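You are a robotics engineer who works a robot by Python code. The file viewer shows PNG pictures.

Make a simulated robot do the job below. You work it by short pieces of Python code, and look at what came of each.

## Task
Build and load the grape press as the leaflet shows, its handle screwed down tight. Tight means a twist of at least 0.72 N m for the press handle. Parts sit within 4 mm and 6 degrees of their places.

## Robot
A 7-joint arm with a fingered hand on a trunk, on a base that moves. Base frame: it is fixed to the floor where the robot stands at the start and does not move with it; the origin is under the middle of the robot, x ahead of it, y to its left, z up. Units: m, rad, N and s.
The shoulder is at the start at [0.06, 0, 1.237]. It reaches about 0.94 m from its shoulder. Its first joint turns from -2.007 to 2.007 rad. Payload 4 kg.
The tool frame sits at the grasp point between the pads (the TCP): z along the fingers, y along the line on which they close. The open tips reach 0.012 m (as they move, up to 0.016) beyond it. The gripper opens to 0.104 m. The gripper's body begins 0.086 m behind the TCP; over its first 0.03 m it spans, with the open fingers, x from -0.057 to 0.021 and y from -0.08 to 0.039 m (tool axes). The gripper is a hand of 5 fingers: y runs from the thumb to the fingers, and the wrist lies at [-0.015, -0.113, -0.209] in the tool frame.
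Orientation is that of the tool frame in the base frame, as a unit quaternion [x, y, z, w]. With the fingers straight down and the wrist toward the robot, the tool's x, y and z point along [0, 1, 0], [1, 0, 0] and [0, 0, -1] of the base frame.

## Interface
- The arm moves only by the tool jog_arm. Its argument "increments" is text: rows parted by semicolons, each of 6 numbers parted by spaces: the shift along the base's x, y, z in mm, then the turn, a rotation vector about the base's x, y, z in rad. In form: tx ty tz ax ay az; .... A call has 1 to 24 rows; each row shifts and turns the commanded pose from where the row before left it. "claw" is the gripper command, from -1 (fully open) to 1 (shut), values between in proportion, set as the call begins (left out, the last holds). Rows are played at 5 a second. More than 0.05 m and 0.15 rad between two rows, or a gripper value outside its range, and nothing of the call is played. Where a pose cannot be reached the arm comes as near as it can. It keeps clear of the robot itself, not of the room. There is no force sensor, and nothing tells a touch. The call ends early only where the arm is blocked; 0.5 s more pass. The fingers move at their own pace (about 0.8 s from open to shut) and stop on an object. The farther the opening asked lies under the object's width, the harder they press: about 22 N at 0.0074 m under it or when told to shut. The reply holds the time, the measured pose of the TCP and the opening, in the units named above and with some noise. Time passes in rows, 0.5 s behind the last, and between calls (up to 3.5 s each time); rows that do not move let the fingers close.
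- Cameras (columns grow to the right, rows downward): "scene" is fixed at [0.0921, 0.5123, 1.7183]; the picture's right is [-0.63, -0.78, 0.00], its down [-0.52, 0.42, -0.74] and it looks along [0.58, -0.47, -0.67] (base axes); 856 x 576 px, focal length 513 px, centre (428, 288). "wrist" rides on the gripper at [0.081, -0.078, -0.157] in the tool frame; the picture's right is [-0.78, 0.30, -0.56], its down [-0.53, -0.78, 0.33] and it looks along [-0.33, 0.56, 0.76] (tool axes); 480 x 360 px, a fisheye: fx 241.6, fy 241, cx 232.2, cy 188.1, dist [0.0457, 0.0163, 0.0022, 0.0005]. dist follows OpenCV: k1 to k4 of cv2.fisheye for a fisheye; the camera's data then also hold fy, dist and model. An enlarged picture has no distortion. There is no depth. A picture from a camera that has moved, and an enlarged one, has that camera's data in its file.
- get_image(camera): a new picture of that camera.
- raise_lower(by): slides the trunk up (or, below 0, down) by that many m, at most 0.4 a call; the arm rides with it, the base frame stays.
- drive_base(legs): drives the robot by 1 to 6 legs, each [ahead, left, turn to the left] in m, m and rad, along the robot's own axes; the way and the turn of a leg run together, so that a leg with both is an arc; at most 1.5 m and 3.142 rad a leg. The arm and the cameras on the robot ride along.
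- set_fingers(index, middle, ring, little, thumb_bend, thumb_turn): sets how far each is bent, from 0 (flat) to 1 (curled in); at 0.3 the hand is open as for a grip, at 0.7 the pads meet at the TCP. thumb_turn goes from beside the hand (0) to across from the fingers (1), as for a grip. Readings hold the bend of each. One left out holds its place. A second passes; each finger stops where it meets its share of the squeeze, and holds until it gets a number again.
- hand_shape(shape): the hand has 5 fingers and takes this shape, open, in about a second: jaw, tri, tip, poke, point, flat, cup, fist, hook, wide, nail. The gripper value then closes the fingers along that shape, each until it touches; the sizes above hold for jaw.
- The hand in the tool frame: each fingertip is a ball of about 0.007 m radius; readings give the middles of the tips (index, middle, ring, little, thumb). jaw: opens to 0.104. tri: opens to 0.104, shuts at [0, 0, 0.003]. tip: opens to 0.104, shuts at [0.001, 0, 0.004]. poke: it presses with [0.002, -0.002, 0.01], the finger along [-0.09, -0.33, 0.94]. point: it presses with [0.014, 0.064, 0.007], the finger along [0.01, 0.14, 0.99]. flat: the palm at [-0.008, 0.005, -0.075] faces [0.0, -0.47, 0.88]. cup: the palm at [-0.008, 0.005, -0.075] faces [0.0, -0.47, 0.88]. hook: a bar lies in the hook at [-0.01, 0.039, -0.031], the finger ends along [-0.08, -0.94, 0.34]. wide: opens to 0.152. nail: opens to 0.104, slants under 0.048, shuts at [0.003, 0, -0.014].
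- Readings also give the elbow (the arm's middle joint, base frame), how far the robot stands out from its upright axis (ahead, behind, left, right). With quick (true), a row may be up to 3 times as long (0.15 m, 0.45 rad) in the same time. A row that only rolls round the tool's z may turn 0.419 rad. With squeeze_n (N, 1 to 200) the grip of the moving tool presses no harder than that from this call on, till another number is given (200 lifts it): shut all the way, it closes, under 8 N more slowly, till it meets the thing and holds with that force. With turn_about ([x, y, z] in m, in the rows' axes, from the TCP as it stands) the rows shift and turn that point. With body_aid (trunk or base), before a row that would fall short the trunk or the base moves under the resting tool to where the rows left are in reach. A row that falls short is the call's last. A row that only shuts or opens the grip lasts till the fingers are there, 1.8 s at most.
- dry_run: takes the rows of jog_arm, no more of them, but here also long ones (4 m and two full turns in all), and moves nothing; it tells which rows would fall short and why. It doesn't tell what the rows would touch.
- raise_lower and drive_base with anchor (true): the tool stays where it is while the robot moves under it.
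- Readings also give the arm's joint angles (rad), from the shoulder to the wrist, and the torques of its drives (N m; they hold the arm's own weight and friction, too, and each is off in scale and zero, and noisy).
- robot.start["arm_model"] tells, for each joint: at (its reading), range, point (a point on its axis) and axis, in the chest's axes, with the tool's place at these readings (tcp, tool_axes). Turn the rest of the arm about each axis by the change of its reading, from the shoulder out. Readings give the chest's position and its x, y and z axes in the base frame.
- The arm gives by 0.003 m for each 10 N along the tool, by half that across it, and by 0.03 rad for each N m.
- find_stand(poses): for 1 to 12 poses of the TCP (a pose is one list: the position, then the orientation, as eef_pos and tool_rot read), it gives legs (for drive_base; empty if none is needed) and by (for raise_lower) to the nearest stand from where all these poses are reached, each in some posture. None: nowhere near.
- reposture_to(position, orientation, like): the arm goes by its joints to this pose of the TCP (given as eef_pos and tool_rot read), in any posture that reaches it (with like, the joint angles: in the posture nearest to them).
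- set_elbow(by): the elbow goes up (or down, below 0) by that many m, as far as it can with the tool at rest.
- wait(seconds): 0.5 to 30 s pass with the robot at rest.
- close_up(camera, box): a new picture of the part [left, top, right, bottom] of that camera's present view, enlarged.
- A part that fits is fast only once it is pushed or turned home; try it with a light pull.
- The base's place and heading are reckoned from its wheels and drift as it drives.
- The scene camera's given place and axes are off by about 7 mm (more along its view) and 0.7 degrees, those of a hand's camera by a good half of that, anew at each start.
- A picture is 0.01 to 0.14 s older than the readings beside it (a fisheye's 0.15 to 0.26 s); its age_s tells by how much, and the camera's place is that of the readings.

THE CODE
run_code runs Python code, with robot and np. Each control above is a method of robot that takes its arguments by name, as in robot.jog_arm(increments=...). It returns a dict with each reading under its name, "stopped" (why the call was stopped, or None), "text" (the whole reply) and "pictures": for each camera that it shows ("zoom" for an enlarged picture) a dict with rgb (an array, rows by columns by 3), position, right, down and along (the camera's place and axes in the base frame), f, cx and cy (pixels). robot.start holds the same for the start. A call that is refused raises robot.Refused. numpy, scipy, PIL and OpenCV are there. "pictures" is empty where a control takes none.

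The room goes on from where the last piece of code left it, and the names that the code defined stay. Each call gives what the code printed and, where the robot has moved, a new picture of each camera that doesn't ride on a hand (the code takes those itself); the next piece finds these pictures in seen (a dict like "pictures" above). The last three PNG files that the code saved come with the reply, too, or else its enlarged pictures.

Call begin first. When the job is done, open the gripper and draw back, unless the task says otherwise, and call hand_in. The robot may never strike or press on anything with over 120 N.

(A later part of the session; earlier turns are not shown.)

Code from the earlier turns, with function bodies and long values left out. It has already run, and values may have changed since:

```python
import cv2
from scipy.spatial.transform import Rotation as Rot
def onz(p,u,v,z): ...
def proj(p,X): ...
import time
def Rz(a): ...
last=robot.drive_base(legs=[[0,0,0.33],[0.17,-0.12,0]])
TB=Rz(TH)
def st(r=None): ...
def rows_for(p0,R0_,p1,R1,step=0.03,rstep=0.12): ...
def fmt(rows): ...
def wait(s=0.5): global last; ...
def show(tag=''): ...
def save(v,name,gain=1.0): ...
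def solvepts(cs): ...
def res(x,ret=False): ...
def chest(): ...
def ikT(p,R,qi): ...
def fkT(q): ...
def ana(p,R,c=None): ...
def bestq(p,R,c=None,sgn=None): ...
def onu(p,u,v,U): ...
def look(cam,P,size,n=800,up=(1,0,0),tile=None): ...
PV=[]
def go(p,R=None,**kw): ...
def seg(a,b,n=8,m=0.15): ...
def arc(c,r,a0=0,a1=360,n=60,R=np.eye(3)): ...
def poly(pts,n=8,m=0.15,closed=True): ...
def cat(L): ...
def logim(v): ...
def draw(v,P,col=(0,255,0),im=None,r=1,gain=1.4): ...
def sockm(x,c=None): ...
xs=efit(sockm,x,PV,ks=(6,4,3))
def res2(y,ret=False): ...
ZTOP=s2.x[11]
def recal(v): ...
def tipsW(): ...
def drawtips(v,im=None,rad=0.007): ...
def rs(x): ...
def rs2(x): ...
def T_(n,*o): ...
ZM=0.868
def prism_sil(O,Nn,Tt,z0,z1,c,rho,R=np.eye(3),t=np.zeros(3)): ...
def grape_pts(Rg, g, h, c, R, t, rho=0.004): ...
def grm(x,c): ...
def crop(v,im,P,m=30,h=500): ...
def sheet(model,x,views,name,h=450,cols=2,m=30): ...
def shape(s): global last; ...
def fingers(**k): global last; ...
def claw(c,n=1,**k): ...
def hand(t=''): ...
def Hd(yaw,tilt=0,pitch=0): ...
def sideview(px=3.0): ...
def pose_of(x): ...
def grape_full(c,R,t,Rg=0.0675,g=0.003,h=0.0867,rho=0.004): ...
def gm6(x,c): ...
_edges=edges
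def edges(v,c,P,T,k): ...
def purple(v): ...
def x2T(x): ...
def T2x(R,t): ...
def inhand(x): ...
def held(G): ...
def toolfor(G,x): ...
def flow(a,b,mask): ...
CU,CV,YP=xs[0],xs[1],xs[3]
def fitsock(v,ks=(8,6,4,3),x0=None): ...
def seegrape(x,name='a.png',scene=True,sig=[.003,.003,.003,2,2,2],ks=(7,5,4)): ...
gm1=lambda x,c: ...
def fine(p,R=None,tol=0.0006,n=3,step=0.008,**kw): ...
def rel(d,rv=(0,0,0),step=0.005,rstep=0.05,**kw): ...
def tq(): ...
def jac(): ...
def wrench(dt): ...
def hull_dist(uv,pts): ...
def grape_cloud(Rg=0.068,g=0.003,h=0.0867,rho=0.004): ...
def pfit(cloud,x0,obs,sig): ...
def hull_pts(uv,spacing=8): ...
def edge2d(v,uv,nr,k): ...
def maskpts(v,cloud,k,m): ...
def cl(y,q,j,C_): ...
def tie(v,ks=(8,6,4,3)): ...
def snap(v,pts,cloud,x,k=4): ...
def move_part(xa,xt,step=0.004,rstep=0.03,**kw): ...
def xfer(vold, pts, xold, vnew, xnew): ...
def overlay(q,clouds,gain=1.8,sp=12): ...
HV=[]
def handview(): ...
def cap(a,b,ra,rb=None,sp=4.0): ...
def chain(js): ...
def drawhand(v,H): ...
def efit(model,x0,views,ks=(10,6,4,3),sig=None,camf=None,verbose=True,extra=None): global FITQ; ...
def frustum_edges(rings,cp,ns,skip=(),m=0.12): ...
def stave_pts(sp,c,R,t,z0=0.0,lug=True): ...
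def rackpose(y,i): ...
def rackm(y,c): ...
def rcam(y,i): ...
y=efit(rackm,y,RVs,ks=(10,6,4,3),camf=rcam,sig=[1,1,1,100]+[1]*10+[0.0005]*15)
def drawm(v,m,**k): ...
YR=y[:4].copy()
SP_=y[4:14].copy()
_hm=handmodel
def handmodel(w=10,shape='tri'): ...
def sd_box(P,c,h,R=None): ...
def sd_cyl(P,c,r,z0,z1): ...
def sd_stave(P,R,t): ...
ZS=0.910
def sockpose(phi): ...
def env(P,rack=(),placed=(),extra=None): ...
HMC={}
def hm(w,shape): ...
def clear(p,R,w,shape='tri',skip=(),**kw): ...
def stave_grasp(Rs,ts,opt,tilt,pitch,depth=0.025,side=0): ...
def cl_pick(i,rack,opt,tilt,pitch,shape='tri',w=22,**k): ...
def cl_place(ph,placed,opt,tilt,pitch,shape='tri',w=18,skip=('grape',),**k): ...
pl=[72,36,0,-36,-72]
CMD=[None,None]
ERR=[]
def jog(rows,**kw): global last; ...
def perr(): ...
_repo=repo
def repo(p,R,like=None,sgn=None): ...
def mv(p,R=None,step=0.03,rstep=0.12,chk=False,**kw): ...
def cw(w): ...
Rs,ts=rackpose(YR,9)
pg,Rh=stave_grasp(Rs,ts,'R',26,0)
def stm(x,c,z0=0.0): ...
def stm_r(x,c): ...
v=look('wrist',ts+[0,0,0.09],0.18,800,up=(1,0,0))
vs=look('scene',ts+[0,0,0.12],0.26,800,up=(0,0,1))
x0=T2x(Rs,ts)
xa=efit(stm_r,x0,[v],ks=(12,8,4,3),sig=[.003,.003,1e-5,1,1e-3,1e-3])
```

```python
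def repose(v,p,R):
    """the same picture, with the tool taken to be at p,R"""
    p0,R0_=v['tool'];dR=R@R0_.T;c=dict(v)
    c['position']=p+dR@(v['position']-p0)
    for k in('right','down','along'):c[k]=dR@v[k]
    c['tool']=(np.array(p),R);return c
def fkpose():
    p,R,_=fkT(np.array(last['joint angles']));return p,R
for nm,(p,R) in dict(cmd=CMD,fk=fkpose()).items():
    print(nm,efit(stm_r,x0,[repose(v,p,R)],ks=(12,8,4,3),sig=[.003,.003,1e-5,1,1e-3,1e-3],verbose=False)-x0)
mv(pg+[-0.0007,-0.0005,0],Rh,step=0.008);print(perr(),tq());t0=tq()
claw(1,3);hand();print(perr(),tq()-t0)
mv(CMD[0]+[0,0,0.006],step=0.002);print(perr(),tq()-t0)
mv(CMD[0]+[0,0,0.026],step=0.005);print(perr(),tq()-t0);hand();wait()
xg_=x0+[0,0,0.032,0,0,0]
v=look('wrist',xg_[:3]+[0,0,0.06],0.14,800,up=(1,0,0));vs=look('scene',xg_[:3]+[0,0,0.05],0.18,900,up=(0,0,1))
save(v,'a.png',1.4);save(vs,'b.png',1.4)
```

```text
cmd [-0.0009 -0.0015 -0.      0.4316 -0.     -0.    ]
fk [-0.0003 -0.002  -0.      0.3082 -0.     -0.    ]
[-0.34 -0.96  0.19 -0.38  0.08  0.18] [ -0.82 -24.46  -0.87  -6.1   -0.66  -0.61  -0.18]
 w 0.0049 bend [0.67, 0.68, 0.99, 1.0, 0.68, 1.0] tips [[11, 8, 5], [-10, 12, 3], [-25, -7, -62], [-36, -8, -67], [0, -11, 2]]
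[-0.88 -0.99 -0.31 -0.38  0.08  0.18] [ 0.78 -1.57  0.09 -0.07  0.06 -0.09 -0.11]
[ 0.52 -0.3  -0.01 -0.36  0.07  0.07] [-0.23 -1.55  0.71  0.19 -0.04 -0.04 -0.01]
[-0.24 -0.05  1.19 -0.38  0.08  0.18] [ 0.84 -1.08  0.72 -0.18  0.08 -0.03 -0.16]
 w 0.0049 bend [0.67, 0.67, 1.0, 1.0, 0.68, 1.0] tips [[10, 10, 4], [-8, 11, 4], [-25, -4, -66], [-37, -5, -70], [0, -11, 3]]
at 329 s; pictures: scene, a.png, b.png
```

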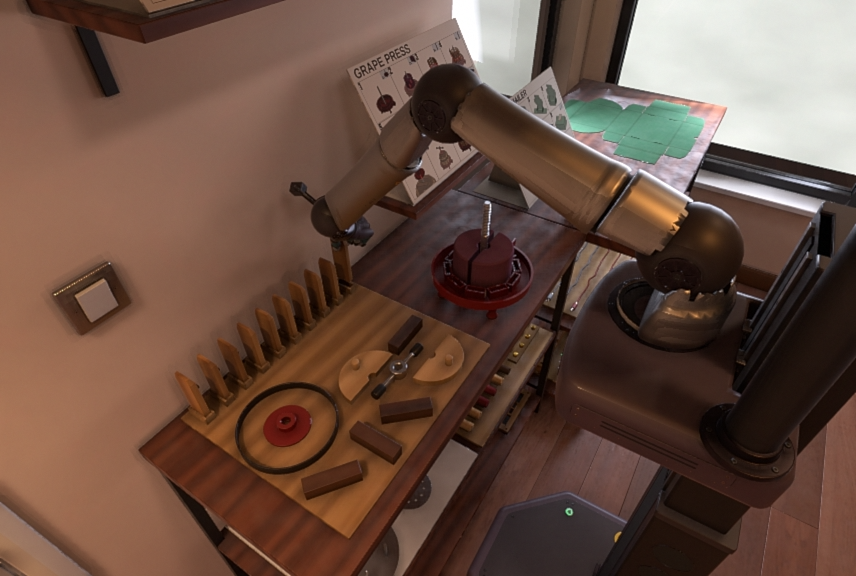

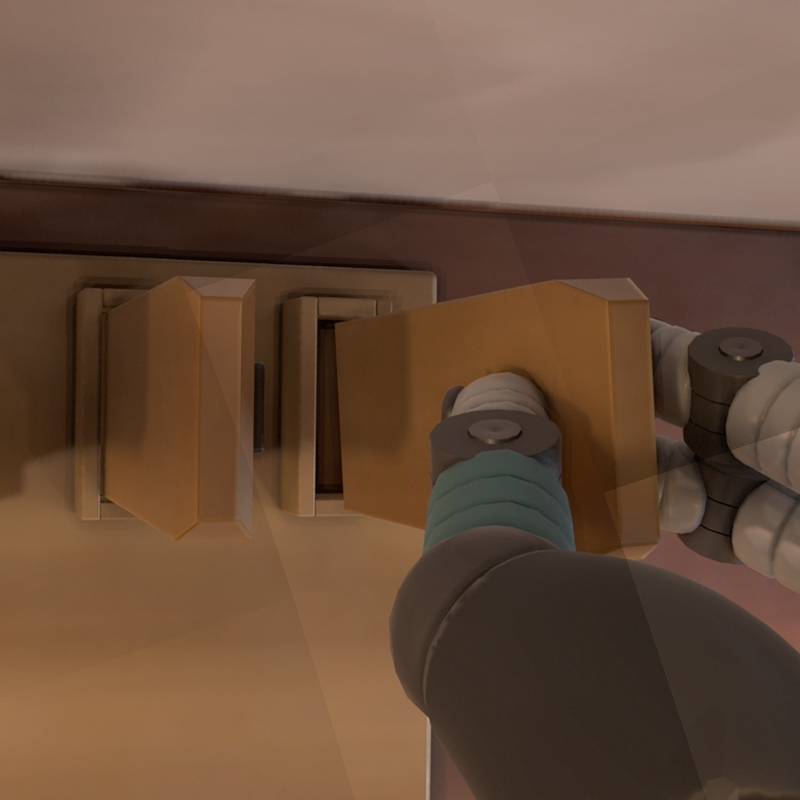

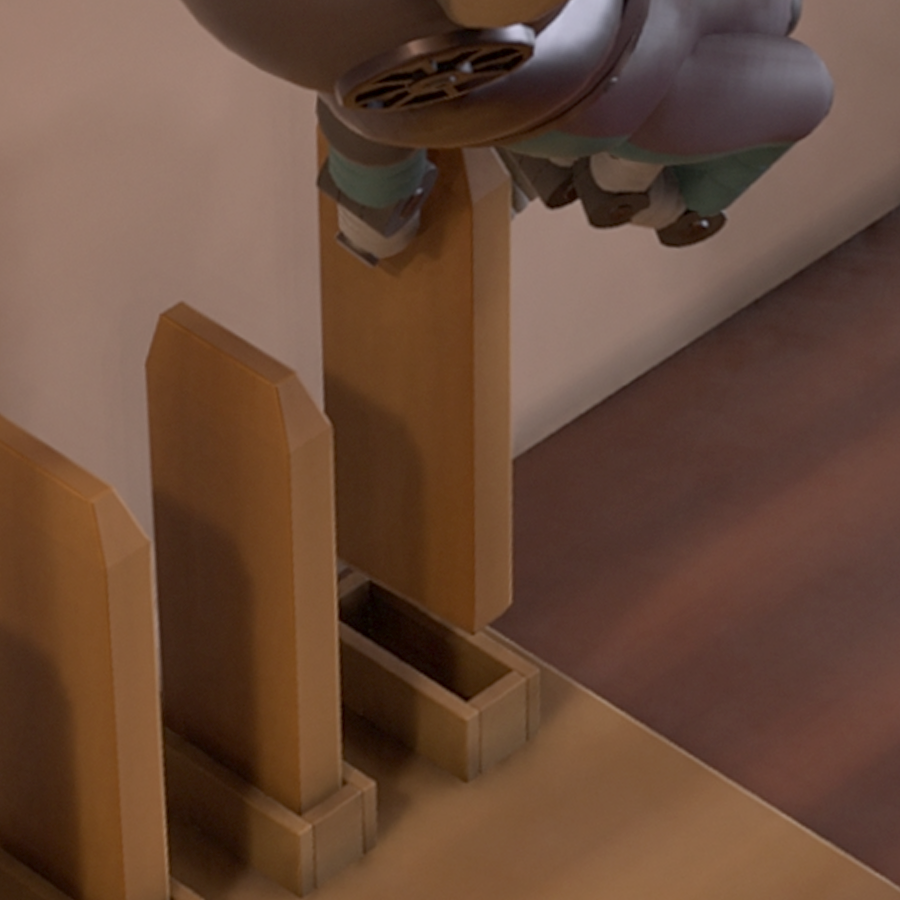

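```python
Gs=inhand(xg_)
mv(CMD[0]+[-0.07,0,0.02],step=0.012)
mv([0.66,-0.05,1.25],Hd(-50,26),chk=True);wait();print(perr());show();hand()
x0=held(Gs);Rs,ts=x2T(x0)
v=look('wrist',ts+[0,0,0.06],0.12,900,up=tuple(Rs[:,1]));vs=look('scene',ts+[0,0,0.06],0.15,1000,up=(0,0,1))
xa=efit(stm,x0,[v,vs],ks=(20,14,8,4,3),sig=[.003,.003,.003,3,3,3]);print(x0,xa)
save(drawm(v,stm(xa,v)),'a.png');save(drawm(vs,stm(xa,vs)),'b.png')
vb=look('scene',x2T(xa)[1]+[0,0,0.008],0.06,900,up=(0,0,1));save(vb,'c.png',1.4)
```

```text
[-2.2  -1.22 -1.4  -0.35  0.16  0.02]
 p [ 0.6578 -0.0512  1.2486] w 0.0046 q [-0.269  0.126  0.035  2.25   1.801 -0.463 -0.641]
 w 0.0046 bend [0.67, 0.67, 1.0, 1.0, 0.68, 1.0] tips [[7, 11, 4], [-9, 10, 4], [-25, -4, -66], [-37, -5, -70], [-1, -10, 4]]
fit med px, inl, n 1.1 0.67 109
[  0.6584  -0.0494   1.142  -50.161   -0.0111   0.3519] [  0.6566  -0.0496   1.1466 -47.6539  -1.3897  -0.2963]
at 334 s; pictures: scene, a.png, b.png, c.png
```

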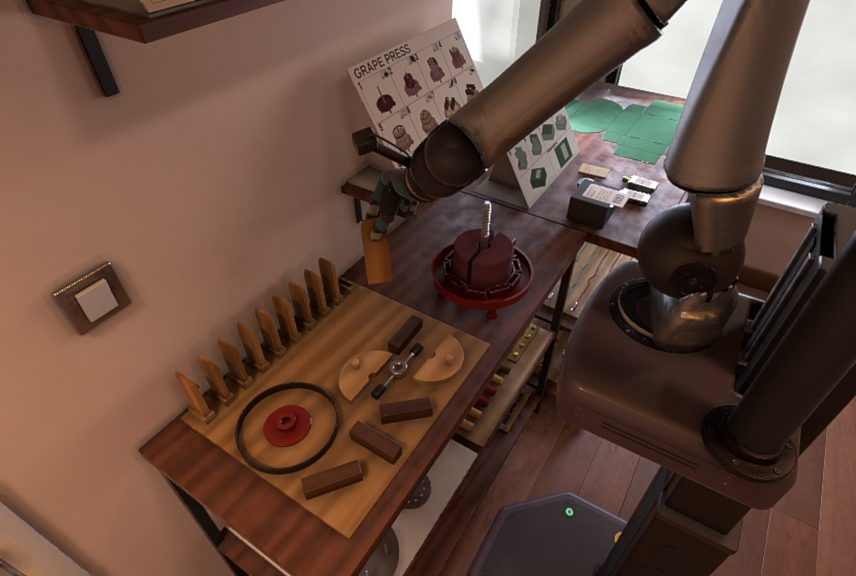

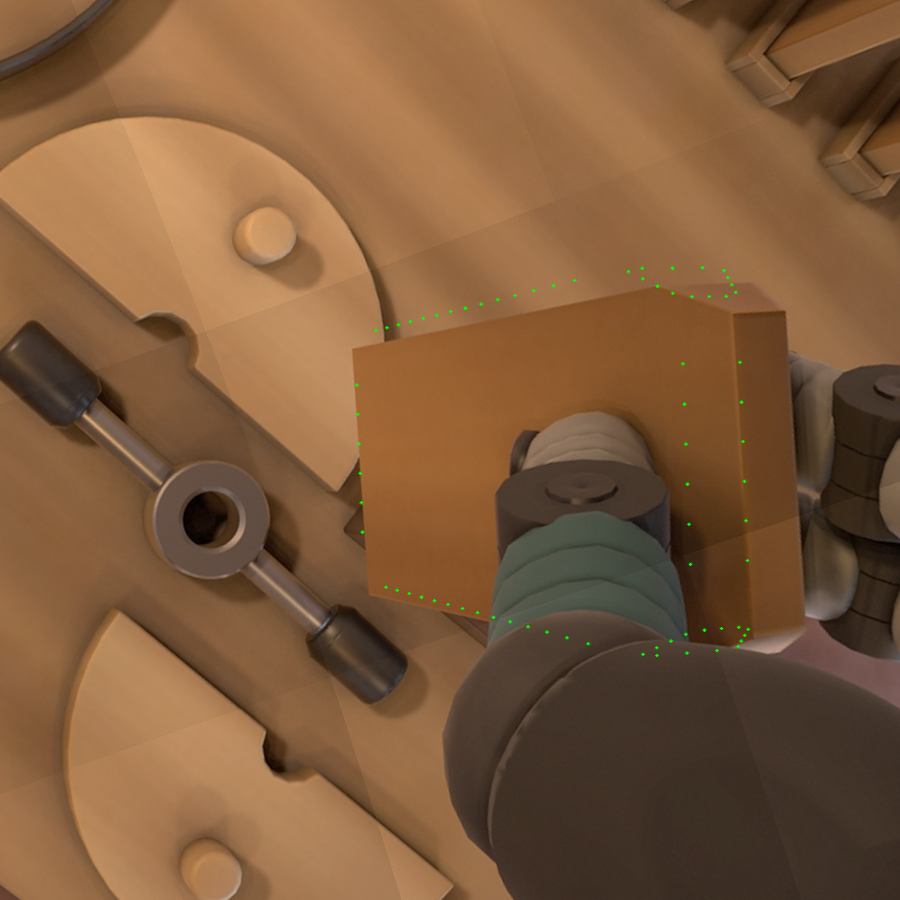

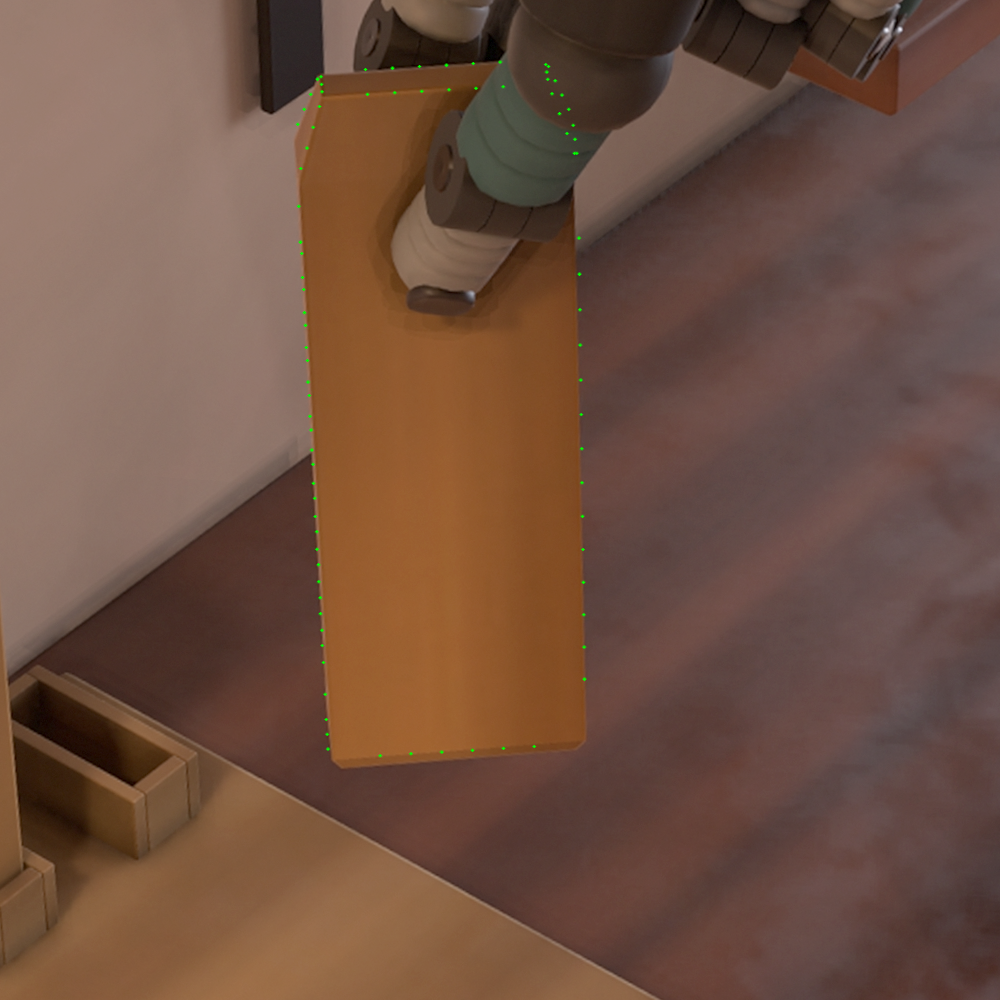

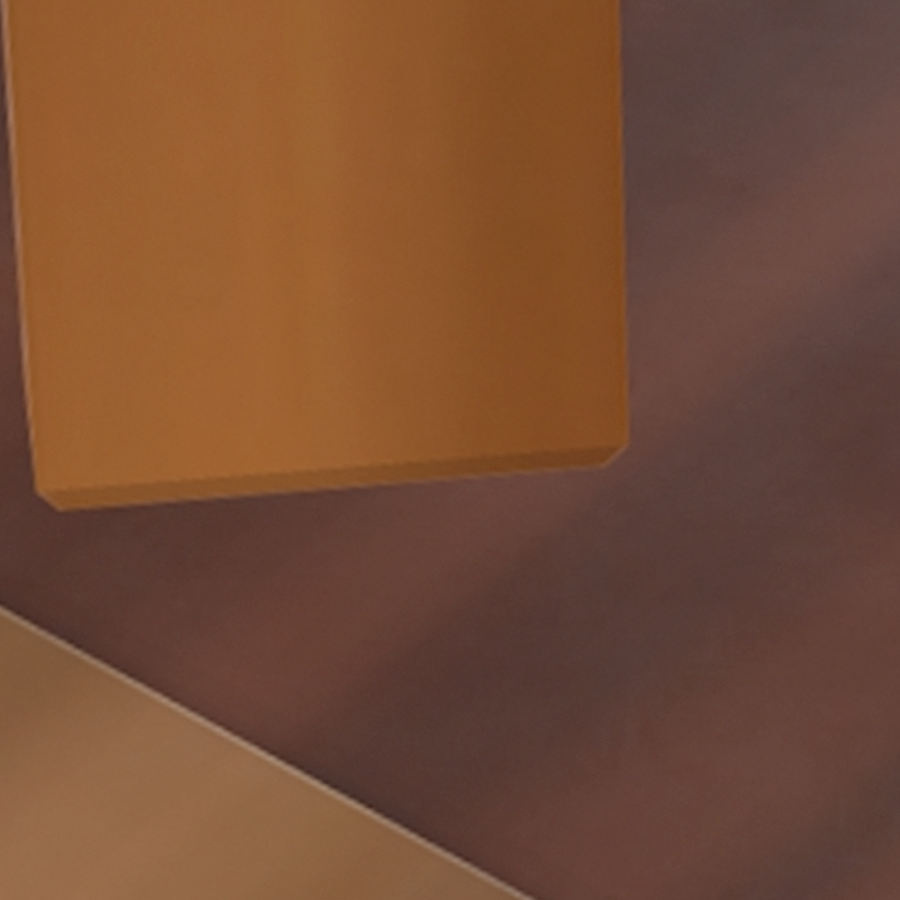

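```python
def stave_pts(sp,c,R,t,z0=0.0,lug=True):
    th,w,Hh,tp,wt,tt,lo,lw,lz,lh=sp;cp=R.T@(c['position']-t)
    rings=[(-th/2,th/2,w/2,max(z0,0.003)),(-th/2,th/2,w/2,Hh-tp),(-th/2,-th/2+tt,wt/2,Hh)];ns=[16,5]
    if z0==0:rings=[(-th/2+.0015,th/2-.0015,w/2-.0015,0)]+rings;ns=[1]+ns
    P,T,vis=frustum_edges(rings,cp,ns,skip=(0,) if z0>0 else (),m=0.06)
    P2,T2,v2=frustum_edges([(th/2,th/2+lo,lw/2,lz-lh),(th/2,th/2+lo,lw/2,lz)],cp,[2])
    v2=v2*(cp[0]>th/2)*lug*0.5
    return np.vstack([P,P2])@R.T+t,np.vstack([T,T2])@R.T,np.r_[vis,v2]
def unhid(c,P,shape='tri',w=8,grow=0.0015):
    """1 where the hand's spheres do not hide P"""
    A,nm=hm(w,shape);A=A[nm!='cam'] if c['cam']=='wrist' else A
    p,R=c['tool'];Cc=p+A[:,:3]@R.T-c['position'];D=P-c['position'];L=np.linalg.norm(D,axis=1);D=D/L[:,None]
    s=D@Cc.T;d2=(Cc**2).sum(1)[None]-s**2
    return ~((d2<(A[:,3]+grow)**2)&(s<L[:,None])&(s>0)).any(1)
def gradim(v,sg):
    key='gr%d'%sg
    if key not in v:
        lg=cv2.GaussianBlur(np.log(v['rgb'].astype('f4')+10),(0,0),1.5)
        gx=cv2.Sobel(lg,cv2.CV_32F,1,0)/8;gy=cv2.Sobel(lg,cv2.CV_32F,0,1)/8
        J=np.stack([(gx*gx).sum(2),(gx*gy).sum(2),(gy*gy).sum(2)],-1);m=np.sqrt(J[...,0]+J[...,2])+1e-9
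        J=J/(m*m)[...,None]*(np.clip((m-0.004)/0.012,0,1))[...,None]
        v[key]=cv2.GaussianBlur(J,(0,0),sg)*sg
    return v[key]
def coarse(model,x0,views,sig,sgs=(10,6,3),n=150,it=4,seed=0):
    """rigid 6-dof search; model gives points for pose x0, which are then moved rigidly"""
    rng=np.random.default_rng(seed);x0=np.array(x0,float);sig=np.array(sig,float);R0_,t0_=x2T(x0);M=[]
    for v in views:
        P,T,w=model(x0,v);k=w>0;M.append(((P[k]-t0_)@R0_,T[k]@R0_,w[k]))
    def score(x,sg):
        R,t=x2T(x);s=0
        for v,(P,T,w) in zip(views,M):
            Pw=P@R.T+t;uv=proj(v,Pw);d=proj(v,Pw+1e-4*T@R.T)-uv;d/=np.linalg.norm(d,axis=1)[:,None]+1e-12
            J=gradim(v,sg);j=J[np.clip(uv[:,1].round().astype(int),0,J.shape[0]-1),np.clip(uv[:,0].round().astype(int),0,J.shape[1]-1)]
            a=j[:,0]*d[:,1]**2-2*j[:,1]*d[:,0]*d[:,1]+j[:,2]*d[:,0]**2;s+=((2*a-j[:,0]-j[:,2])*w).sum()/w.sum()
        return s/len(views)-0.01*(((x-x0)/sig)**2).sum()
    mu=x0.copy();Cv=np.diag(sig**2)
    for sg in sgs:
        for k in range(it):
            X=rng.multivariate_normal(mu,Cv,n*(4 if(sg==sgs[0] and k==0) else 1));X[0]=mu;S=np.array([score(x,sg) for x in X]);E=X[np.argsort(-S)[:n//8]]
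            D=E-mu;Cv=0.35*Cv+0.65*D.T@D/len(E);mu=E.mean(0)
    return mu
HS=['tri',8]
def stmh(x,c,sp=None):
    P,T,w=stave_pts(SP_ if sp is None else sp,c,*x2T(x))
    key=(id(c['rgb']),len(P))
    if c.get('uh') is None:c['uh']=unhid(c,P,*HS)
    return P,T,w*c['uh']
t=time.time()
for q in(v,vs):q['uh']=None
xw=coarse(stmh,x0,[v],[.004,.004,.002,3,2.5,2.5]);v['uh']=None;print(xw,time.time()-t)
xw=efit(stmh,xw,[v],ks=(8,4,3),sig=[.003,.003,.003,3,3,3]);print('wrist',xw)
xsn=efit(stmh,xa,[vs],ks=(8,4,3),sig=[.003,.003,.003,3,3,3]);print('scene',xsn)
def cf(y,i):
    if i==0:return v
    c=dict(vs);c['position']=vs['position']+y[6:9];return c
def mm(y,c):
    sp=SP_.copy();sp[[1,2,3,4,5]]=y[9:14];return stmh(y[:6],c,sp)
yy=efit(mm,np.r_[xw,xw[:3]-xsn[:3],SP_[1:6]],[v,vs],ks=(12,6,4,3),camf=cf,sig=[1,1,1,100,100,100]+[.001]*3+[.001]*5);print(yy[:6],yy[6:]*1000)
save(np.hstack([crop(q,drawm(q,mm(yy,q)),mm(yy,q)[0],30,600) for q in(v,cf(yy,1))]),'a.png')
```

```text
[  0.6551  -0.0513   1.1424 -46.2378   0.8619   2.311 ] 0.9932067394256592
fit med px, inl, n 0.33 0.95 55
wrist [  0.655   -0.0508   1.1436 -46.0227   0.9662   2.2178]
fit med px, inl, n 0.77 0.84 80
scene [  0.6611  -0.0549   1.139  -47.4261  -0.0595   0.9172]
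fit med px, inl, n 0.31 0.85 131
[  0.6555  -0.0512   1.1415 -46.139    0.2691   1.43  ] [ -5.7891   4.2167   4.8252  40.4361 132.8345  16.28    31.2186   5.9318]
at 334 s; pictures: a.png
```

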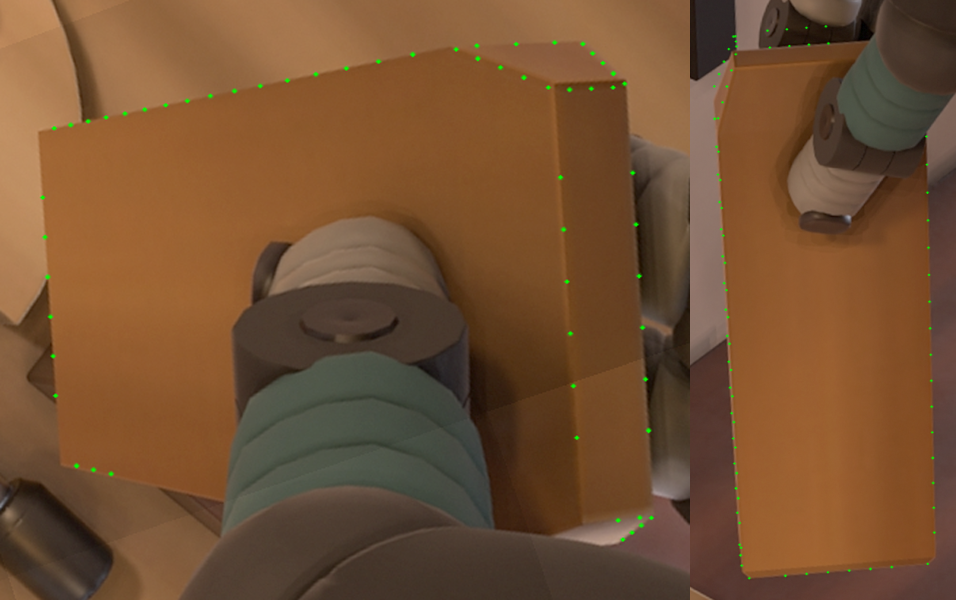

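```python
vs['uh']=None
xsn=coarse(stmh,xw,[vs],[.002,.002,.002,.01,.01,.01]);print(xsn-xw)
yy=efit(mm,np.r_[xw,xw[:3]-xsn[:3],SP_[1:6]],[v,vs],ks=(12,8,6,4,3),camf=cf,sig=[1,1,1,100,100,100]+[.0007]*3+[.0003,.003,.001,.001,.001]);print(yy[:6],yy[6:]*1000)
save(np.hstack([crop(q,drawm(q,mm(yy,q)),mm(yy,q)[0],30,800) for q in(v,cf(yy,1))]),'a.png')
print('tool',inhand(yy[:6])[1],inhand(xw)[1])
```

```text
[ 0.004  -0.0024 -0.0048 -0.0016 -0.0017 -0.0017]
fit med px, inl, n 0.37 0.88 137
[  0.6548  -0.0503   1.1454 -45.9152   1.0566   2.2105] [ -4.0406   2.3103   5.5123  40.2596 126.6126  14.9237  32.2276   6.0877]
tool [-0.0462 -0.0029  0.0923] [-0.0471 -0.0024  0.0939]
at 334 s; pictures: a.png
```

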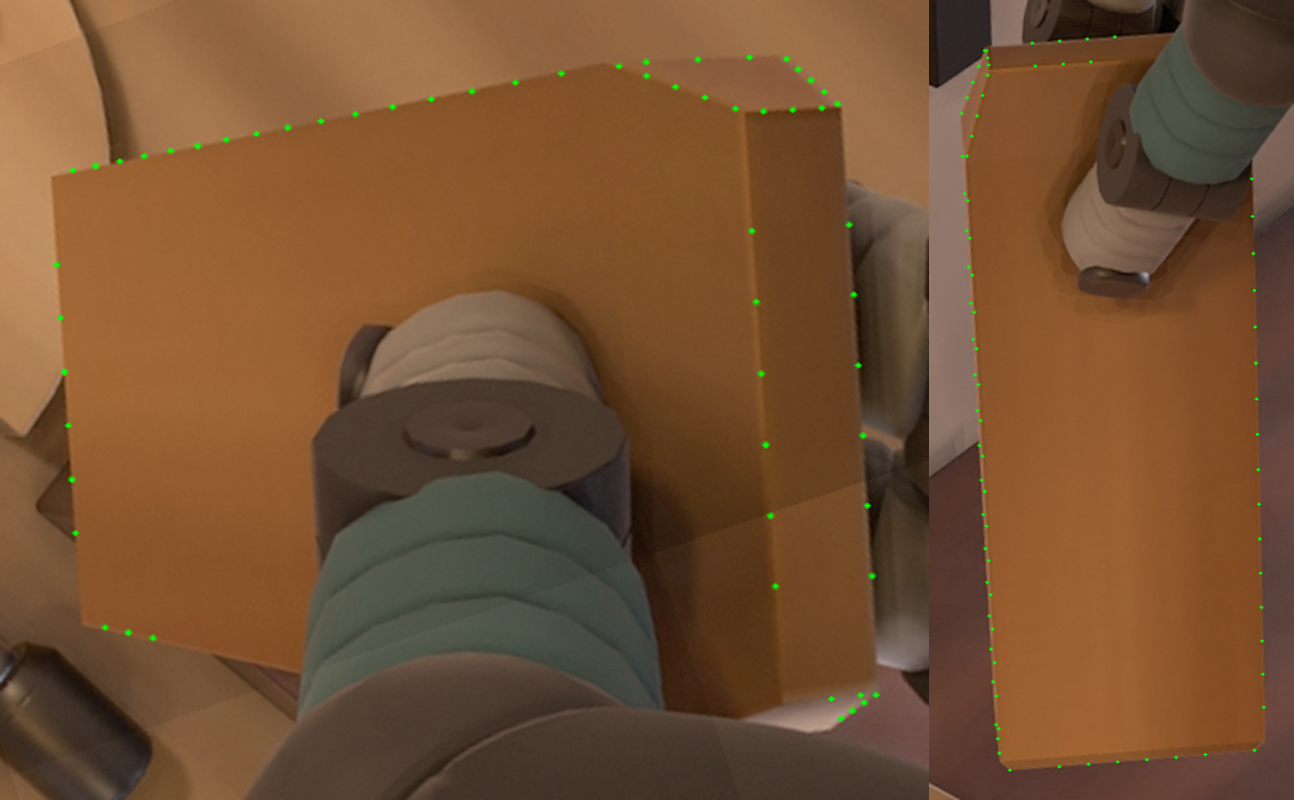

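```python
SP_[1:6]=[0.0401,0.126,0.015,0.032,0.006];SP_[8]=0.0853
_rp=rackpose
def rackpose(y,i):return Rz(y[3]-90),np.array([y[0],y[1],0.8697])+Rz(y[3])@[0,-y[2]*i,0]
ZS=0.9105
def cl_re(ph,tilt,pitch,shape='tri',placed=(),opt='R',w=19):
    p,R=stave_grasp(*sockpose(ph),opt,tilt,pitch)
    return min(clear(p+[0,0,dz],R,w,shape,placed=placed,skip=('grape',)) for dz in(0,0.012,0.025,0.036))
for pt in(-6,0):
    for t in(-8,-12,-16,-20,-24):
        print(pt,t,'at-72',cl_re(-72,t,pt),'to36',cl_place(36,[],'R',t,pt),'to72',cl_place(72,[36],'R',t,pt))
```

```text
-6 -8 at-72 (0.0029, 'spindle', 'flange') to36 (0.0029, 'spindle', 'flange') to72 (0.0029, 'spindle', 'flange')
-6 -12 at-72 (0.0039, 'spindle', 'flange') to36 (0.0039, 'spindle', 'flange') to72 (0.0039, 'spindle', 'flange')
-6 -16 at-72 (0.0046, 'spindle', 'flange') to36 (0.0046, 'spindle', 'flange') to72 (0.0046, 'spindle', 'flange')
-6 -20 at-72 (0.0057, 'leaflet', 'cam') to36 (0.0067, 'spindle', 'palm') to72 (0.0067, 'spindle', 'palm')
-6 -24 at-72 (-0.0058, 'leaflet', 'cam') to36 (0.0093, 'spindle', 'palm') to72 (0.0093, 'spindle', 'palm')
0 -8 at-72 (0.0114, 'spindle', 'flange') to36 (0.0035, 'shelf', 'rest') to72 (0.0114, 'spindle', 'flange')
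0 -12 at-72 (0.0125, 'spindle', 'flange') to36 (0.0057, 'shelf', 'rest') to72 (0.0125, 'spindle', 'flange')
0 -16 at-72 (0.0134, 'spindle', 'flange') to36 (0.0071, 'leaflet', 'middle') to72 (0.0134, 'spindle', 'flange')
0 -20 at-72 (0.0028, 'leaflet', 'cam') to36 (0.0083, 'leaflet', 'middle') to72 (0.0164, 'spindle', 'flange')
0 -24 at-72 (-0.0092, 'leaflet', 'cam') to36 (0.0095, 'leaflet', 'middle') to72 (0.0202, 'spindle', 'flange')
at 334 s; pictures: none, as the robot has not moved
```

```python
for q in PV:tie(q)
def rimm(x,c):return cat([arc([CU,CV,x[0]],x[1],-78,258,70),arc([CU,CV,x[0]],x[2],-78,258,70)])
print(onz(PV[0],500,222,0.927),onz(PV[0],500,236,0.927))
xr=efit(rimm,[0.927,0.1175,0.1125],PV,ks=(12,8,4,3));print(xr)
def topm(x,c):return arc([x[2],x[3],x[0]],x[1],0,360,30)
xt_=efit(topm,[ZTOP,0.005,CU,CV],PV,ks=(10,6,4));print(xt_)
PLACED=[]
def occl(c,P,held_x=None):
    o=c['position'];s=np.linspace(0.003,0.15,50);D=o-P;D/=np.linalg.norm(D,axis=1)[:,None]
    Q=(P[:,None]+D[:,None]*s[None,:,None]).reshape(-1,3)
    d=np.minimum(sd_cyl(Q,[CU,CV],0.0715,0.9,0.997),sd_cyl(Q,[CU,CV],0.009,0.9,ZTOP-0.003))
    for ph in PLACED:d=np.minimum(d,sd_stave(Q,*sockpose(ph))-0.0015)
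    if held_x is not None:d=np.minimum(d,sd_stave(Q,*x2T(held_x))-0.0015)
    return (d.reshape(len(P),-1)>0).all(1)
PP,PT_=cat([sockm(xs),rimm(xr,None)])
def tie(v,held_x=None,ks=(10,6,4,3),zsig=0.0007,hand=True):
    w=occl(v,PP,held_x)*(unhid(v,PP,*HS,grow=0.004) if hand else 1);c0=np.array([CU,CV,0.93])
    def m(x,c):
        R=Rz(x[3]);return (PP-c0)@R.T+c0+x[:3],PT_@R.T,w
    x=efit(m,np.zeros(4),[v],ks=ks,sig=[.002,.002,zsig/3,0.2],verbose=False)
    R=Rz(-x[3]);v['position']=c0+R@(v['position']-c0-x[:3])
    for k in('right','down','along'):v[k]=R@v[k]
    p,Rt=v['tool'];v['tool']=(c0+R@(p-c0-x[:3]),R@Rt);v['pw']=w
    print('tie',(-x[:3]*1000).round(2),round(-x[3],2),FITQ)
def fitheld(v,x0,wide=True,sig=[.004,.004,.002,3,2.5,2.5]):
    v['uh']=None
    x=coarse(stmh,x0,[v],sig) if wide else x0;v['uh']=None
    x=efit(stmh,x,[v],ks=(8,4,3),sig=[.003,.003,.0004,3,3,3],verbose=False);return x
xw=efit(stmh,yy[:6],[v],ks=(8,4,3),sig=[.003,.003,.003,3,3,3]);Gs=inhand(xw);print(Gs[1])
def sockx(ph,dz=0,dr=0):
    R,t=sockpose(ph);return T2x(R,t+R@[dr,0,dz])
pt,Rt=toolfor(Gs,sockx(-72,0.035));print(pt,clear(pt,Rt,8),bestq(pt,Rt,sgn=1),bestq(pt,Rt,sgn=-1))
```

```text
fit med px, inl, n 0.45 0.88 396
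tie [ 0.0017 -0.0002  0.    ] -0.39606478031454273
fit med px, inl, n 0.39 0.95 388
tie [ 0.0003 -0.0004  0.    ] -0.4564106375181122
fit med px, inl, n 0.4 0.97 398
tie [-0.0005  0.0005  0.    ] -0.5054238130539823
fit med px, inl, n 0.36 0.9 394
tie [-0.0003 -0.0005  0.    ] -0.3964304576714295
[ 0.7549 -0.4068  0.927 ] [ 0.7491 -0.4068  0.927 ]
fit med px, inl, n 0.67 0.79 542
[0.9276 0.1174 0.114 ]
fit med px, inl, n 0.31 0.97 120
[ 1.113   0.0055  0.6328 -0.4074]
fit med px, inl, n 0.25 0.9 59
[-0.0455 -0.0034  0.0906]
[ 0.6576 -0.4854  1.0469] (0.0275, 'spindle', 'thumb') [ 1.4287  1.1758  0.8293  1.8634 -2.5452  0.6971  2.6386] [ 0.7665  0.9134 -0.      1.8634  0.1014 -0.4483  0.6205]
at 334 s; pictures: none, as the robot has not moved
```

```python
mv([pt[0]-0.02,-0.30,1.25],Rt,chk=True);mv([pt[0],pt[1],1.24],Rt,chk=True);show()
mv(pt+[0,0,0.07],Rt,step=0.02,chk=True);mv(pt,Rt,step=0.012,chk=True);wait();show();print(perr())
def measure(G,ph,name='a.png',wide=True,size=0.30,n=1400):
    x0=held(G);Rs,ts=x2T(x0)
    vw=look('wrist',0.5*(ts+[CU,CV,0.93])+[0,0,0.02],size,n)
    v=look('wrist',ts+[0,0,0.06],0.10,700,up=tuple(Rs[:,1]))
    x=fitheld(v,x0,wide);q=FITQ;G=inhand(x)
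    tie(vw,x);p,R=vw['tool'];xw=T2x(R@G[0],p+R@G[1]);Rk,tk=sockpose(ph)
    e=np.r_[Rk.T@(xw[:3]-tk)*1000,np.degrees(Rk.T@Rot.from_matrix(x2T(xw)[0]@Rk.T).as_rotvec())]
    print('held fit',q,'G',(G[1]*1000).round(1),'off socket (r,t,z, rot)',e.round(2))
    a=crop(v,drawm(v,stmh(x,v)),stmh(x,v)[0],40,600);b=cv2.resize(draw(vw,PP[vw['pw']>0],r=2),(600,600),interpolation=cv2.INTER_AREA)
    save(np.hstack([a,b]),name);return G,xw,e
Gs,xw,e=measure(Gs,-72)
vs=look('scene',[CU,CV-0.04,1.0],0.26,800,up=(0,0,1));save(vs,'b.png',1.5)
```

```text
p [ 0.656  -0.4842  1.2382] w 0.0036 q [ 0.653  0.428 -0.131  1.906  1.04  -0.002 -0.297]
 p [ 0.6565 -0.4845  1.048 ] w 0.0043 q [ 1.145  0.984  0.464  1.878  0.44  -0.553 -0.028]
[-1.05  0.93  1.07 -0.05  0.11  0.07]
tie [-0.49  0.75 -0.73] -0.59 (np.float64(0.49), np.float64(0.77), 92)
held fit (np.float64(0.3), np.float64(0.9), 52) G [-47.1  -2.9  91.2] off socket (r,t,z, rot) [-1.53 -3.11 34.11 -0.83 -1.33 -1.4 ]
at 344 s; pictures: scene, a.png, b.png
```

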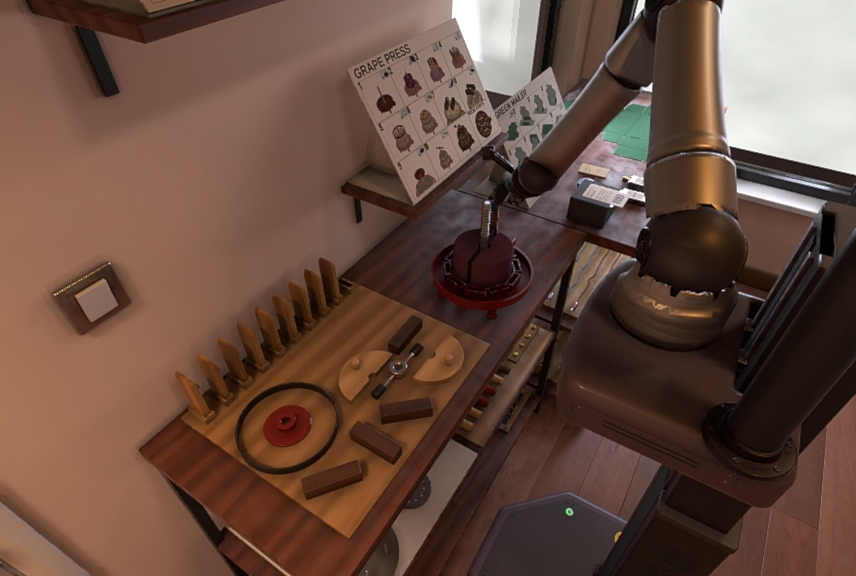

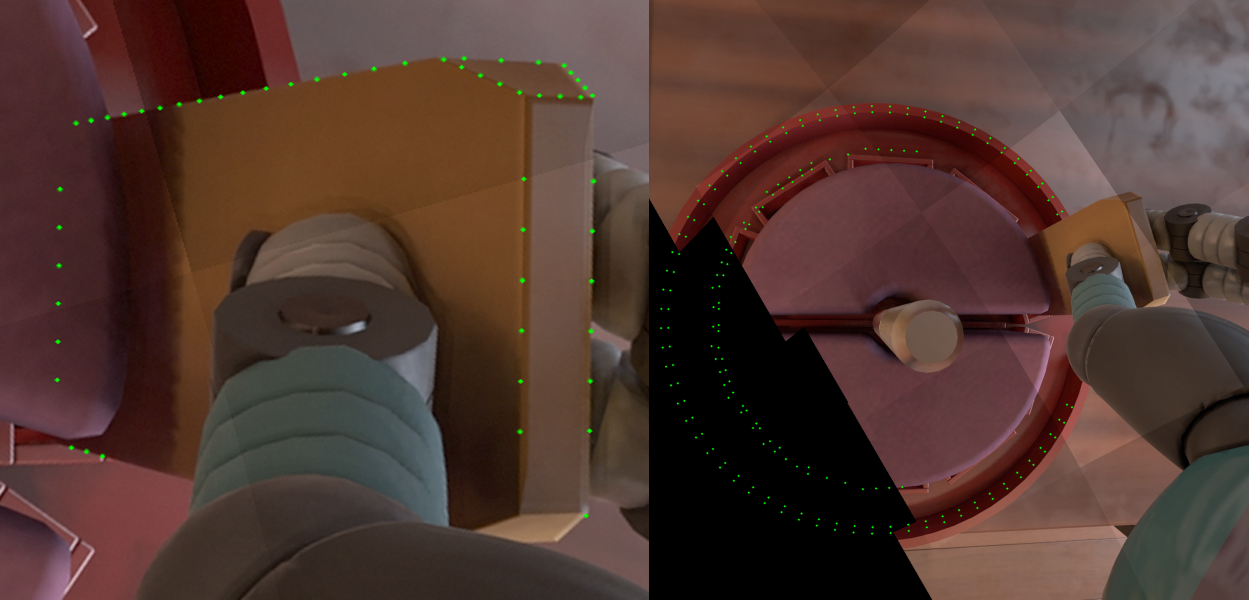

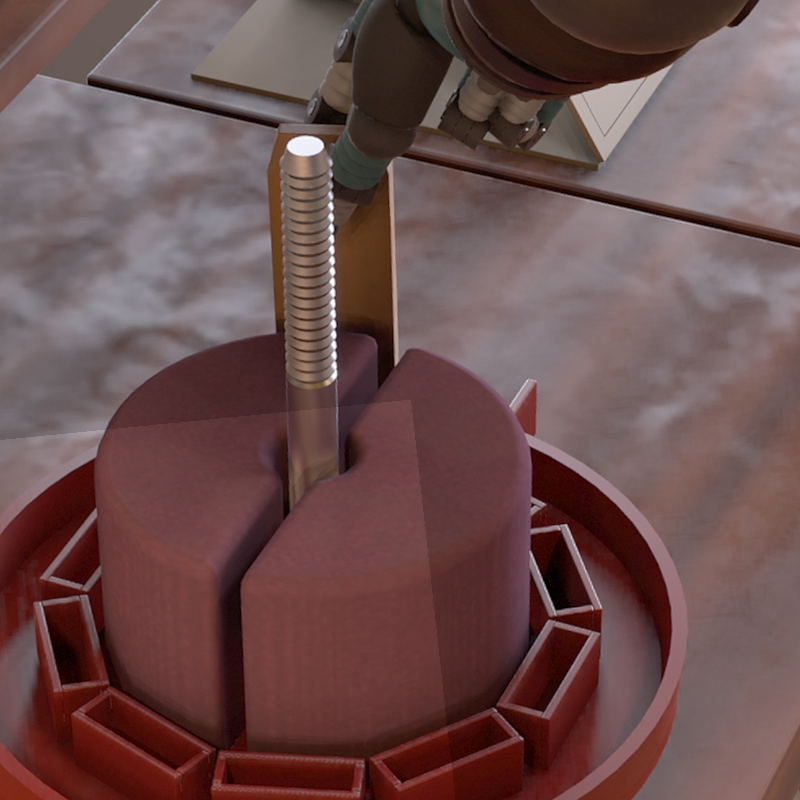

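```python
xr=efit(rimm,[0.927,0.1215,0.116],PV,ks=(6,4,3));print(xr)
save(np.hstack([draw(q,rimm(xr,None)[0])[150:950,80:900] for q in PV[1:3]]),'a.png')
PP,PT_=cat([sockm(xs),rimm(xr,None)])
vw=look('wrist',[CU,CV-0.02,0.95],0.28,1200)
_edges2=_edges
def edges(v,c,P,T,k):
    tg,nr,w=_edges2(v,c,P,T,k)
    if 'valid' not in v:v['valid']=cv2.erode((v['rgb'].max(2)>0).astype('u1'),np.ones((15,15),'u1'),borderValue=1)>0 if (v['rgb'].max(2)==0).mean()>0.003 else None
    if v['valid'] is not None:
        m=v['valid'];w=w*m[np.clip(tg[:,1].round().astype(int),0,m.shape[0]-1),np.clip(tg[:,0].round().astype(int),0,m.shape[1]-1)]
    return tg,nr,w
tie(vw,held(Gs));save(draw(vw,PP[vw['pw']>0],r=1,gain=1.7),'b.png')
```

```text
fit med px, inl, n 0.55 0.9 555
[0.9276 0.1226 0.1174]
tie [ 1.01 -1.31  4.7 ] 0.05 (np.float64(0.62), np.float64(0.71), 99)
at 344 s; pictures: a.png, b.png
```

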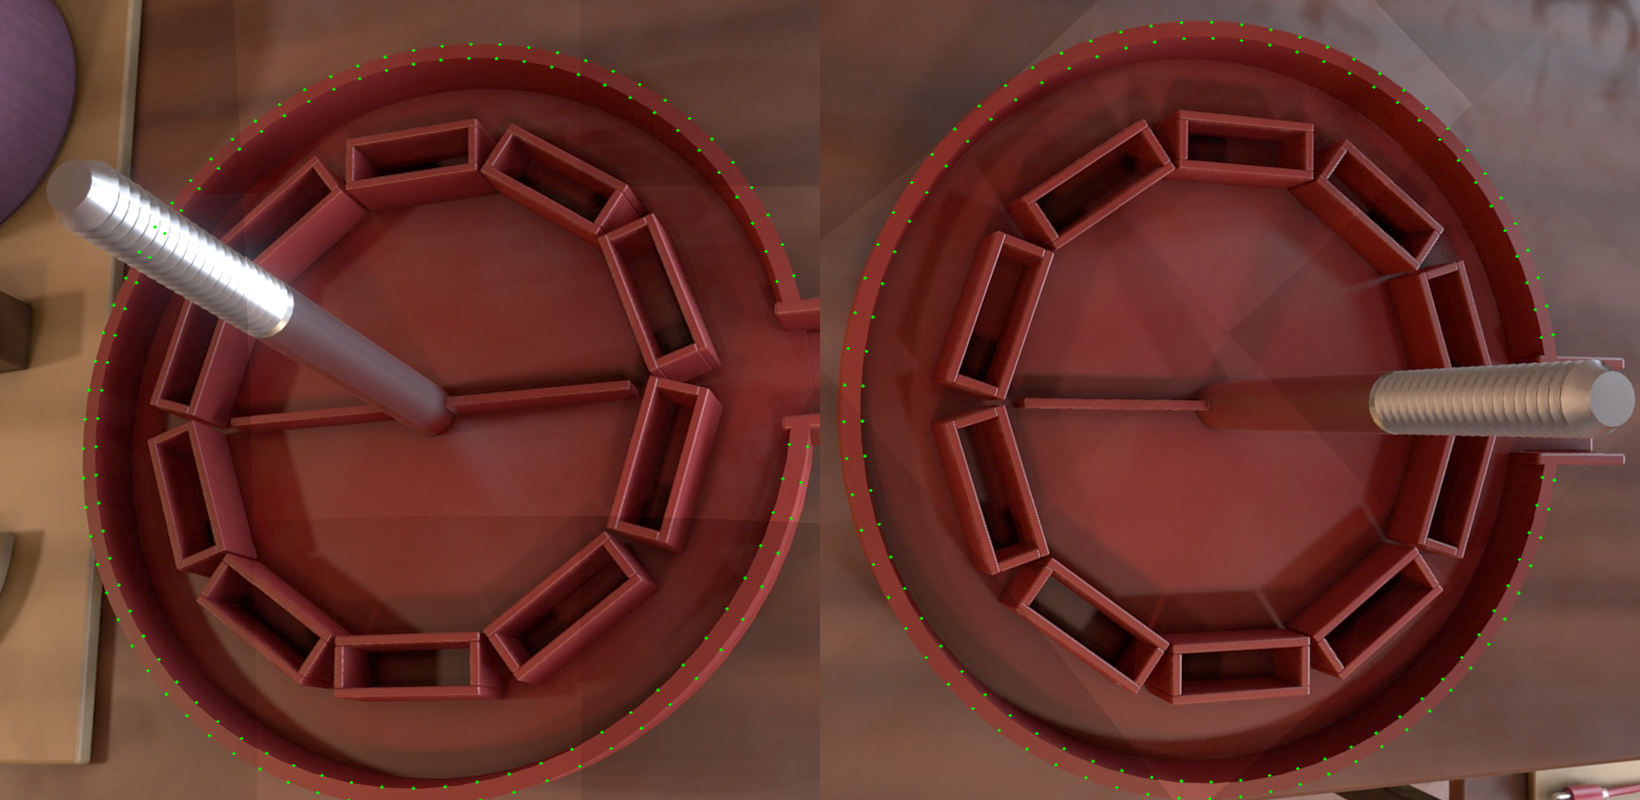

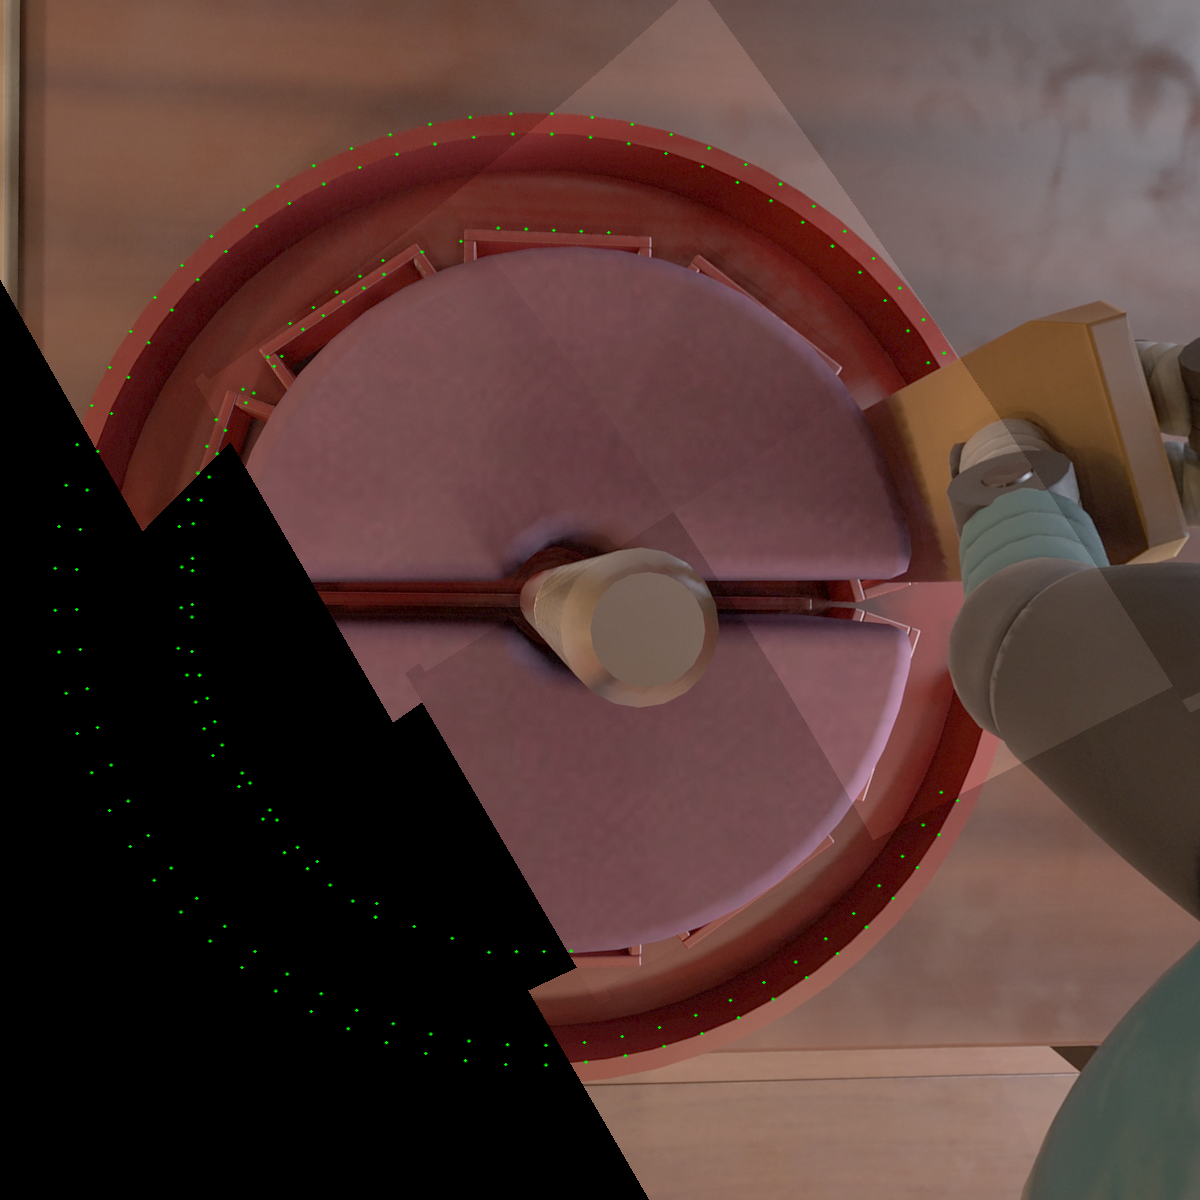

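```python
def tie(v,held_x=None,ks=(5,4,3),zsig=0.001,hand=True,rng_=0.005,feat=None,w=None):
    P_,T_=feat or (PP,PT_)
    if 'tool0' in v:
        c=repose(v,*v['tool0']);v.update({k:c[k] for k in('position','right','down','along','tool')})
    v['tool0']=v['tool']
    if w is None:w=occl(v,P_,held_x)
    w=w*(unhid(v,P_,*HS,grow=0.004) if hand else 1);c0=np.array([CU,CV,0.93])
    uv=proj(v,P_);n=v['rgb'].shape[0];ins=(uv>10).all(1)&(uv<n-10).all(1);w=w*ins
    val=cv2.erode((v['rgb'].max(2)>0).astype('u1'),np.ones((25,25),'u1'),borderValue=1) if (v['rgb'].max(2)==0).mean()>0.003 else np.ones((n,n),'u1')
    w=w*val[np.clip(uv[:,1].astype(int),0,n-1),np.clip(uv[:,0].astype(int),0,n-1)]
    k=w>0;J=gradim(v,2);d=proj(v,P_[k]+1e-4*T_[k])-uv[k];d/=np.linalg.norm(d,axis=1)[:,None];S=[]
    for dz in(-0.002,0,0.002):
      for dx in np.arange(-rng_,rng_+1e-9,0.0005):
        for dy in np.arange(-rng_,rng_+1e-9,0.0005):
            q=np.clip(proj(v,P_[k]+[dx,dy,dz]).round().astype(int),0,n-1);j=J[q[:,1],q[:,0]]
            a=j[:,0]*d[:,1]**2-2*j[:,1]*d[:,0]*d[:,1]+j[:,2]*d[:,0]**2;S.append(((2*a-j[:,0]-j[:,2]).mean(),dx,dy,dz))
    b=max(S)
    def m(x,c):
        R=Rz(x[3]);return (P_-c0)@R.T+c0+x[:3],T_@R.T,w
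    x=efit(m,np.r_[b[1:],0],[v],ks=ks,sig=[.002,.002,zsig,0.1],verbose=False)
    R=Rz(-x[3]);v['position']=c0+R@(v['position']-c0-x[:3])
    for k in('right','down','along'):v[k]=R@v[k]
    p,Rt=v['tool'];v['tool']=(c0+R@(p-c0-x[:3]),R@Rt);v['pw']=w
    print('tie',(-x[:3]*1000).round(2),round(-x[3],2),*FITQ,'score %.2f'%b[0])
vw['tool0']=st();tie(vw,held(Gs))
save(draw(vw,np.vstack([PP[vw['pw']>0],topm(xt_,None)[0]]),r=1,gain=1.7),'b.png')
print(efit(topm,xt_,[vw],ks=(20,10,4),sig=[1e-6,1e-3,1,1]))
print('cmd-tied',(CMD[0]-vw['tool'][0])*1000,'fk-tied',(fkpose()[0]-vw['tool'][0])*1000)
for nm,R in(('cmd',CMD[1]),('fk',fkpose()[1])):print(nm,np.degrees(Rot.from_matrix(R@st()[1].T).as_rotvec()))
```

```text
tie [ 3.33 -0.4  -1.53] 0.05 0.27 0.98 103 score 1.77
fit med px, inl, n 0.16 1.0 30
[ 1.113   0.0054  0.6334 -0.4075]
cmd-tied [-2.3507 -0.5553  0.462 ] fk-tied [-3.5745  2.6158  0.6893]
cmd [ 0.0512 -0.1092 -0.0663]
fk [-0.0231 -0.1278  0.0399]
at 344 s; pictures: b.png
```

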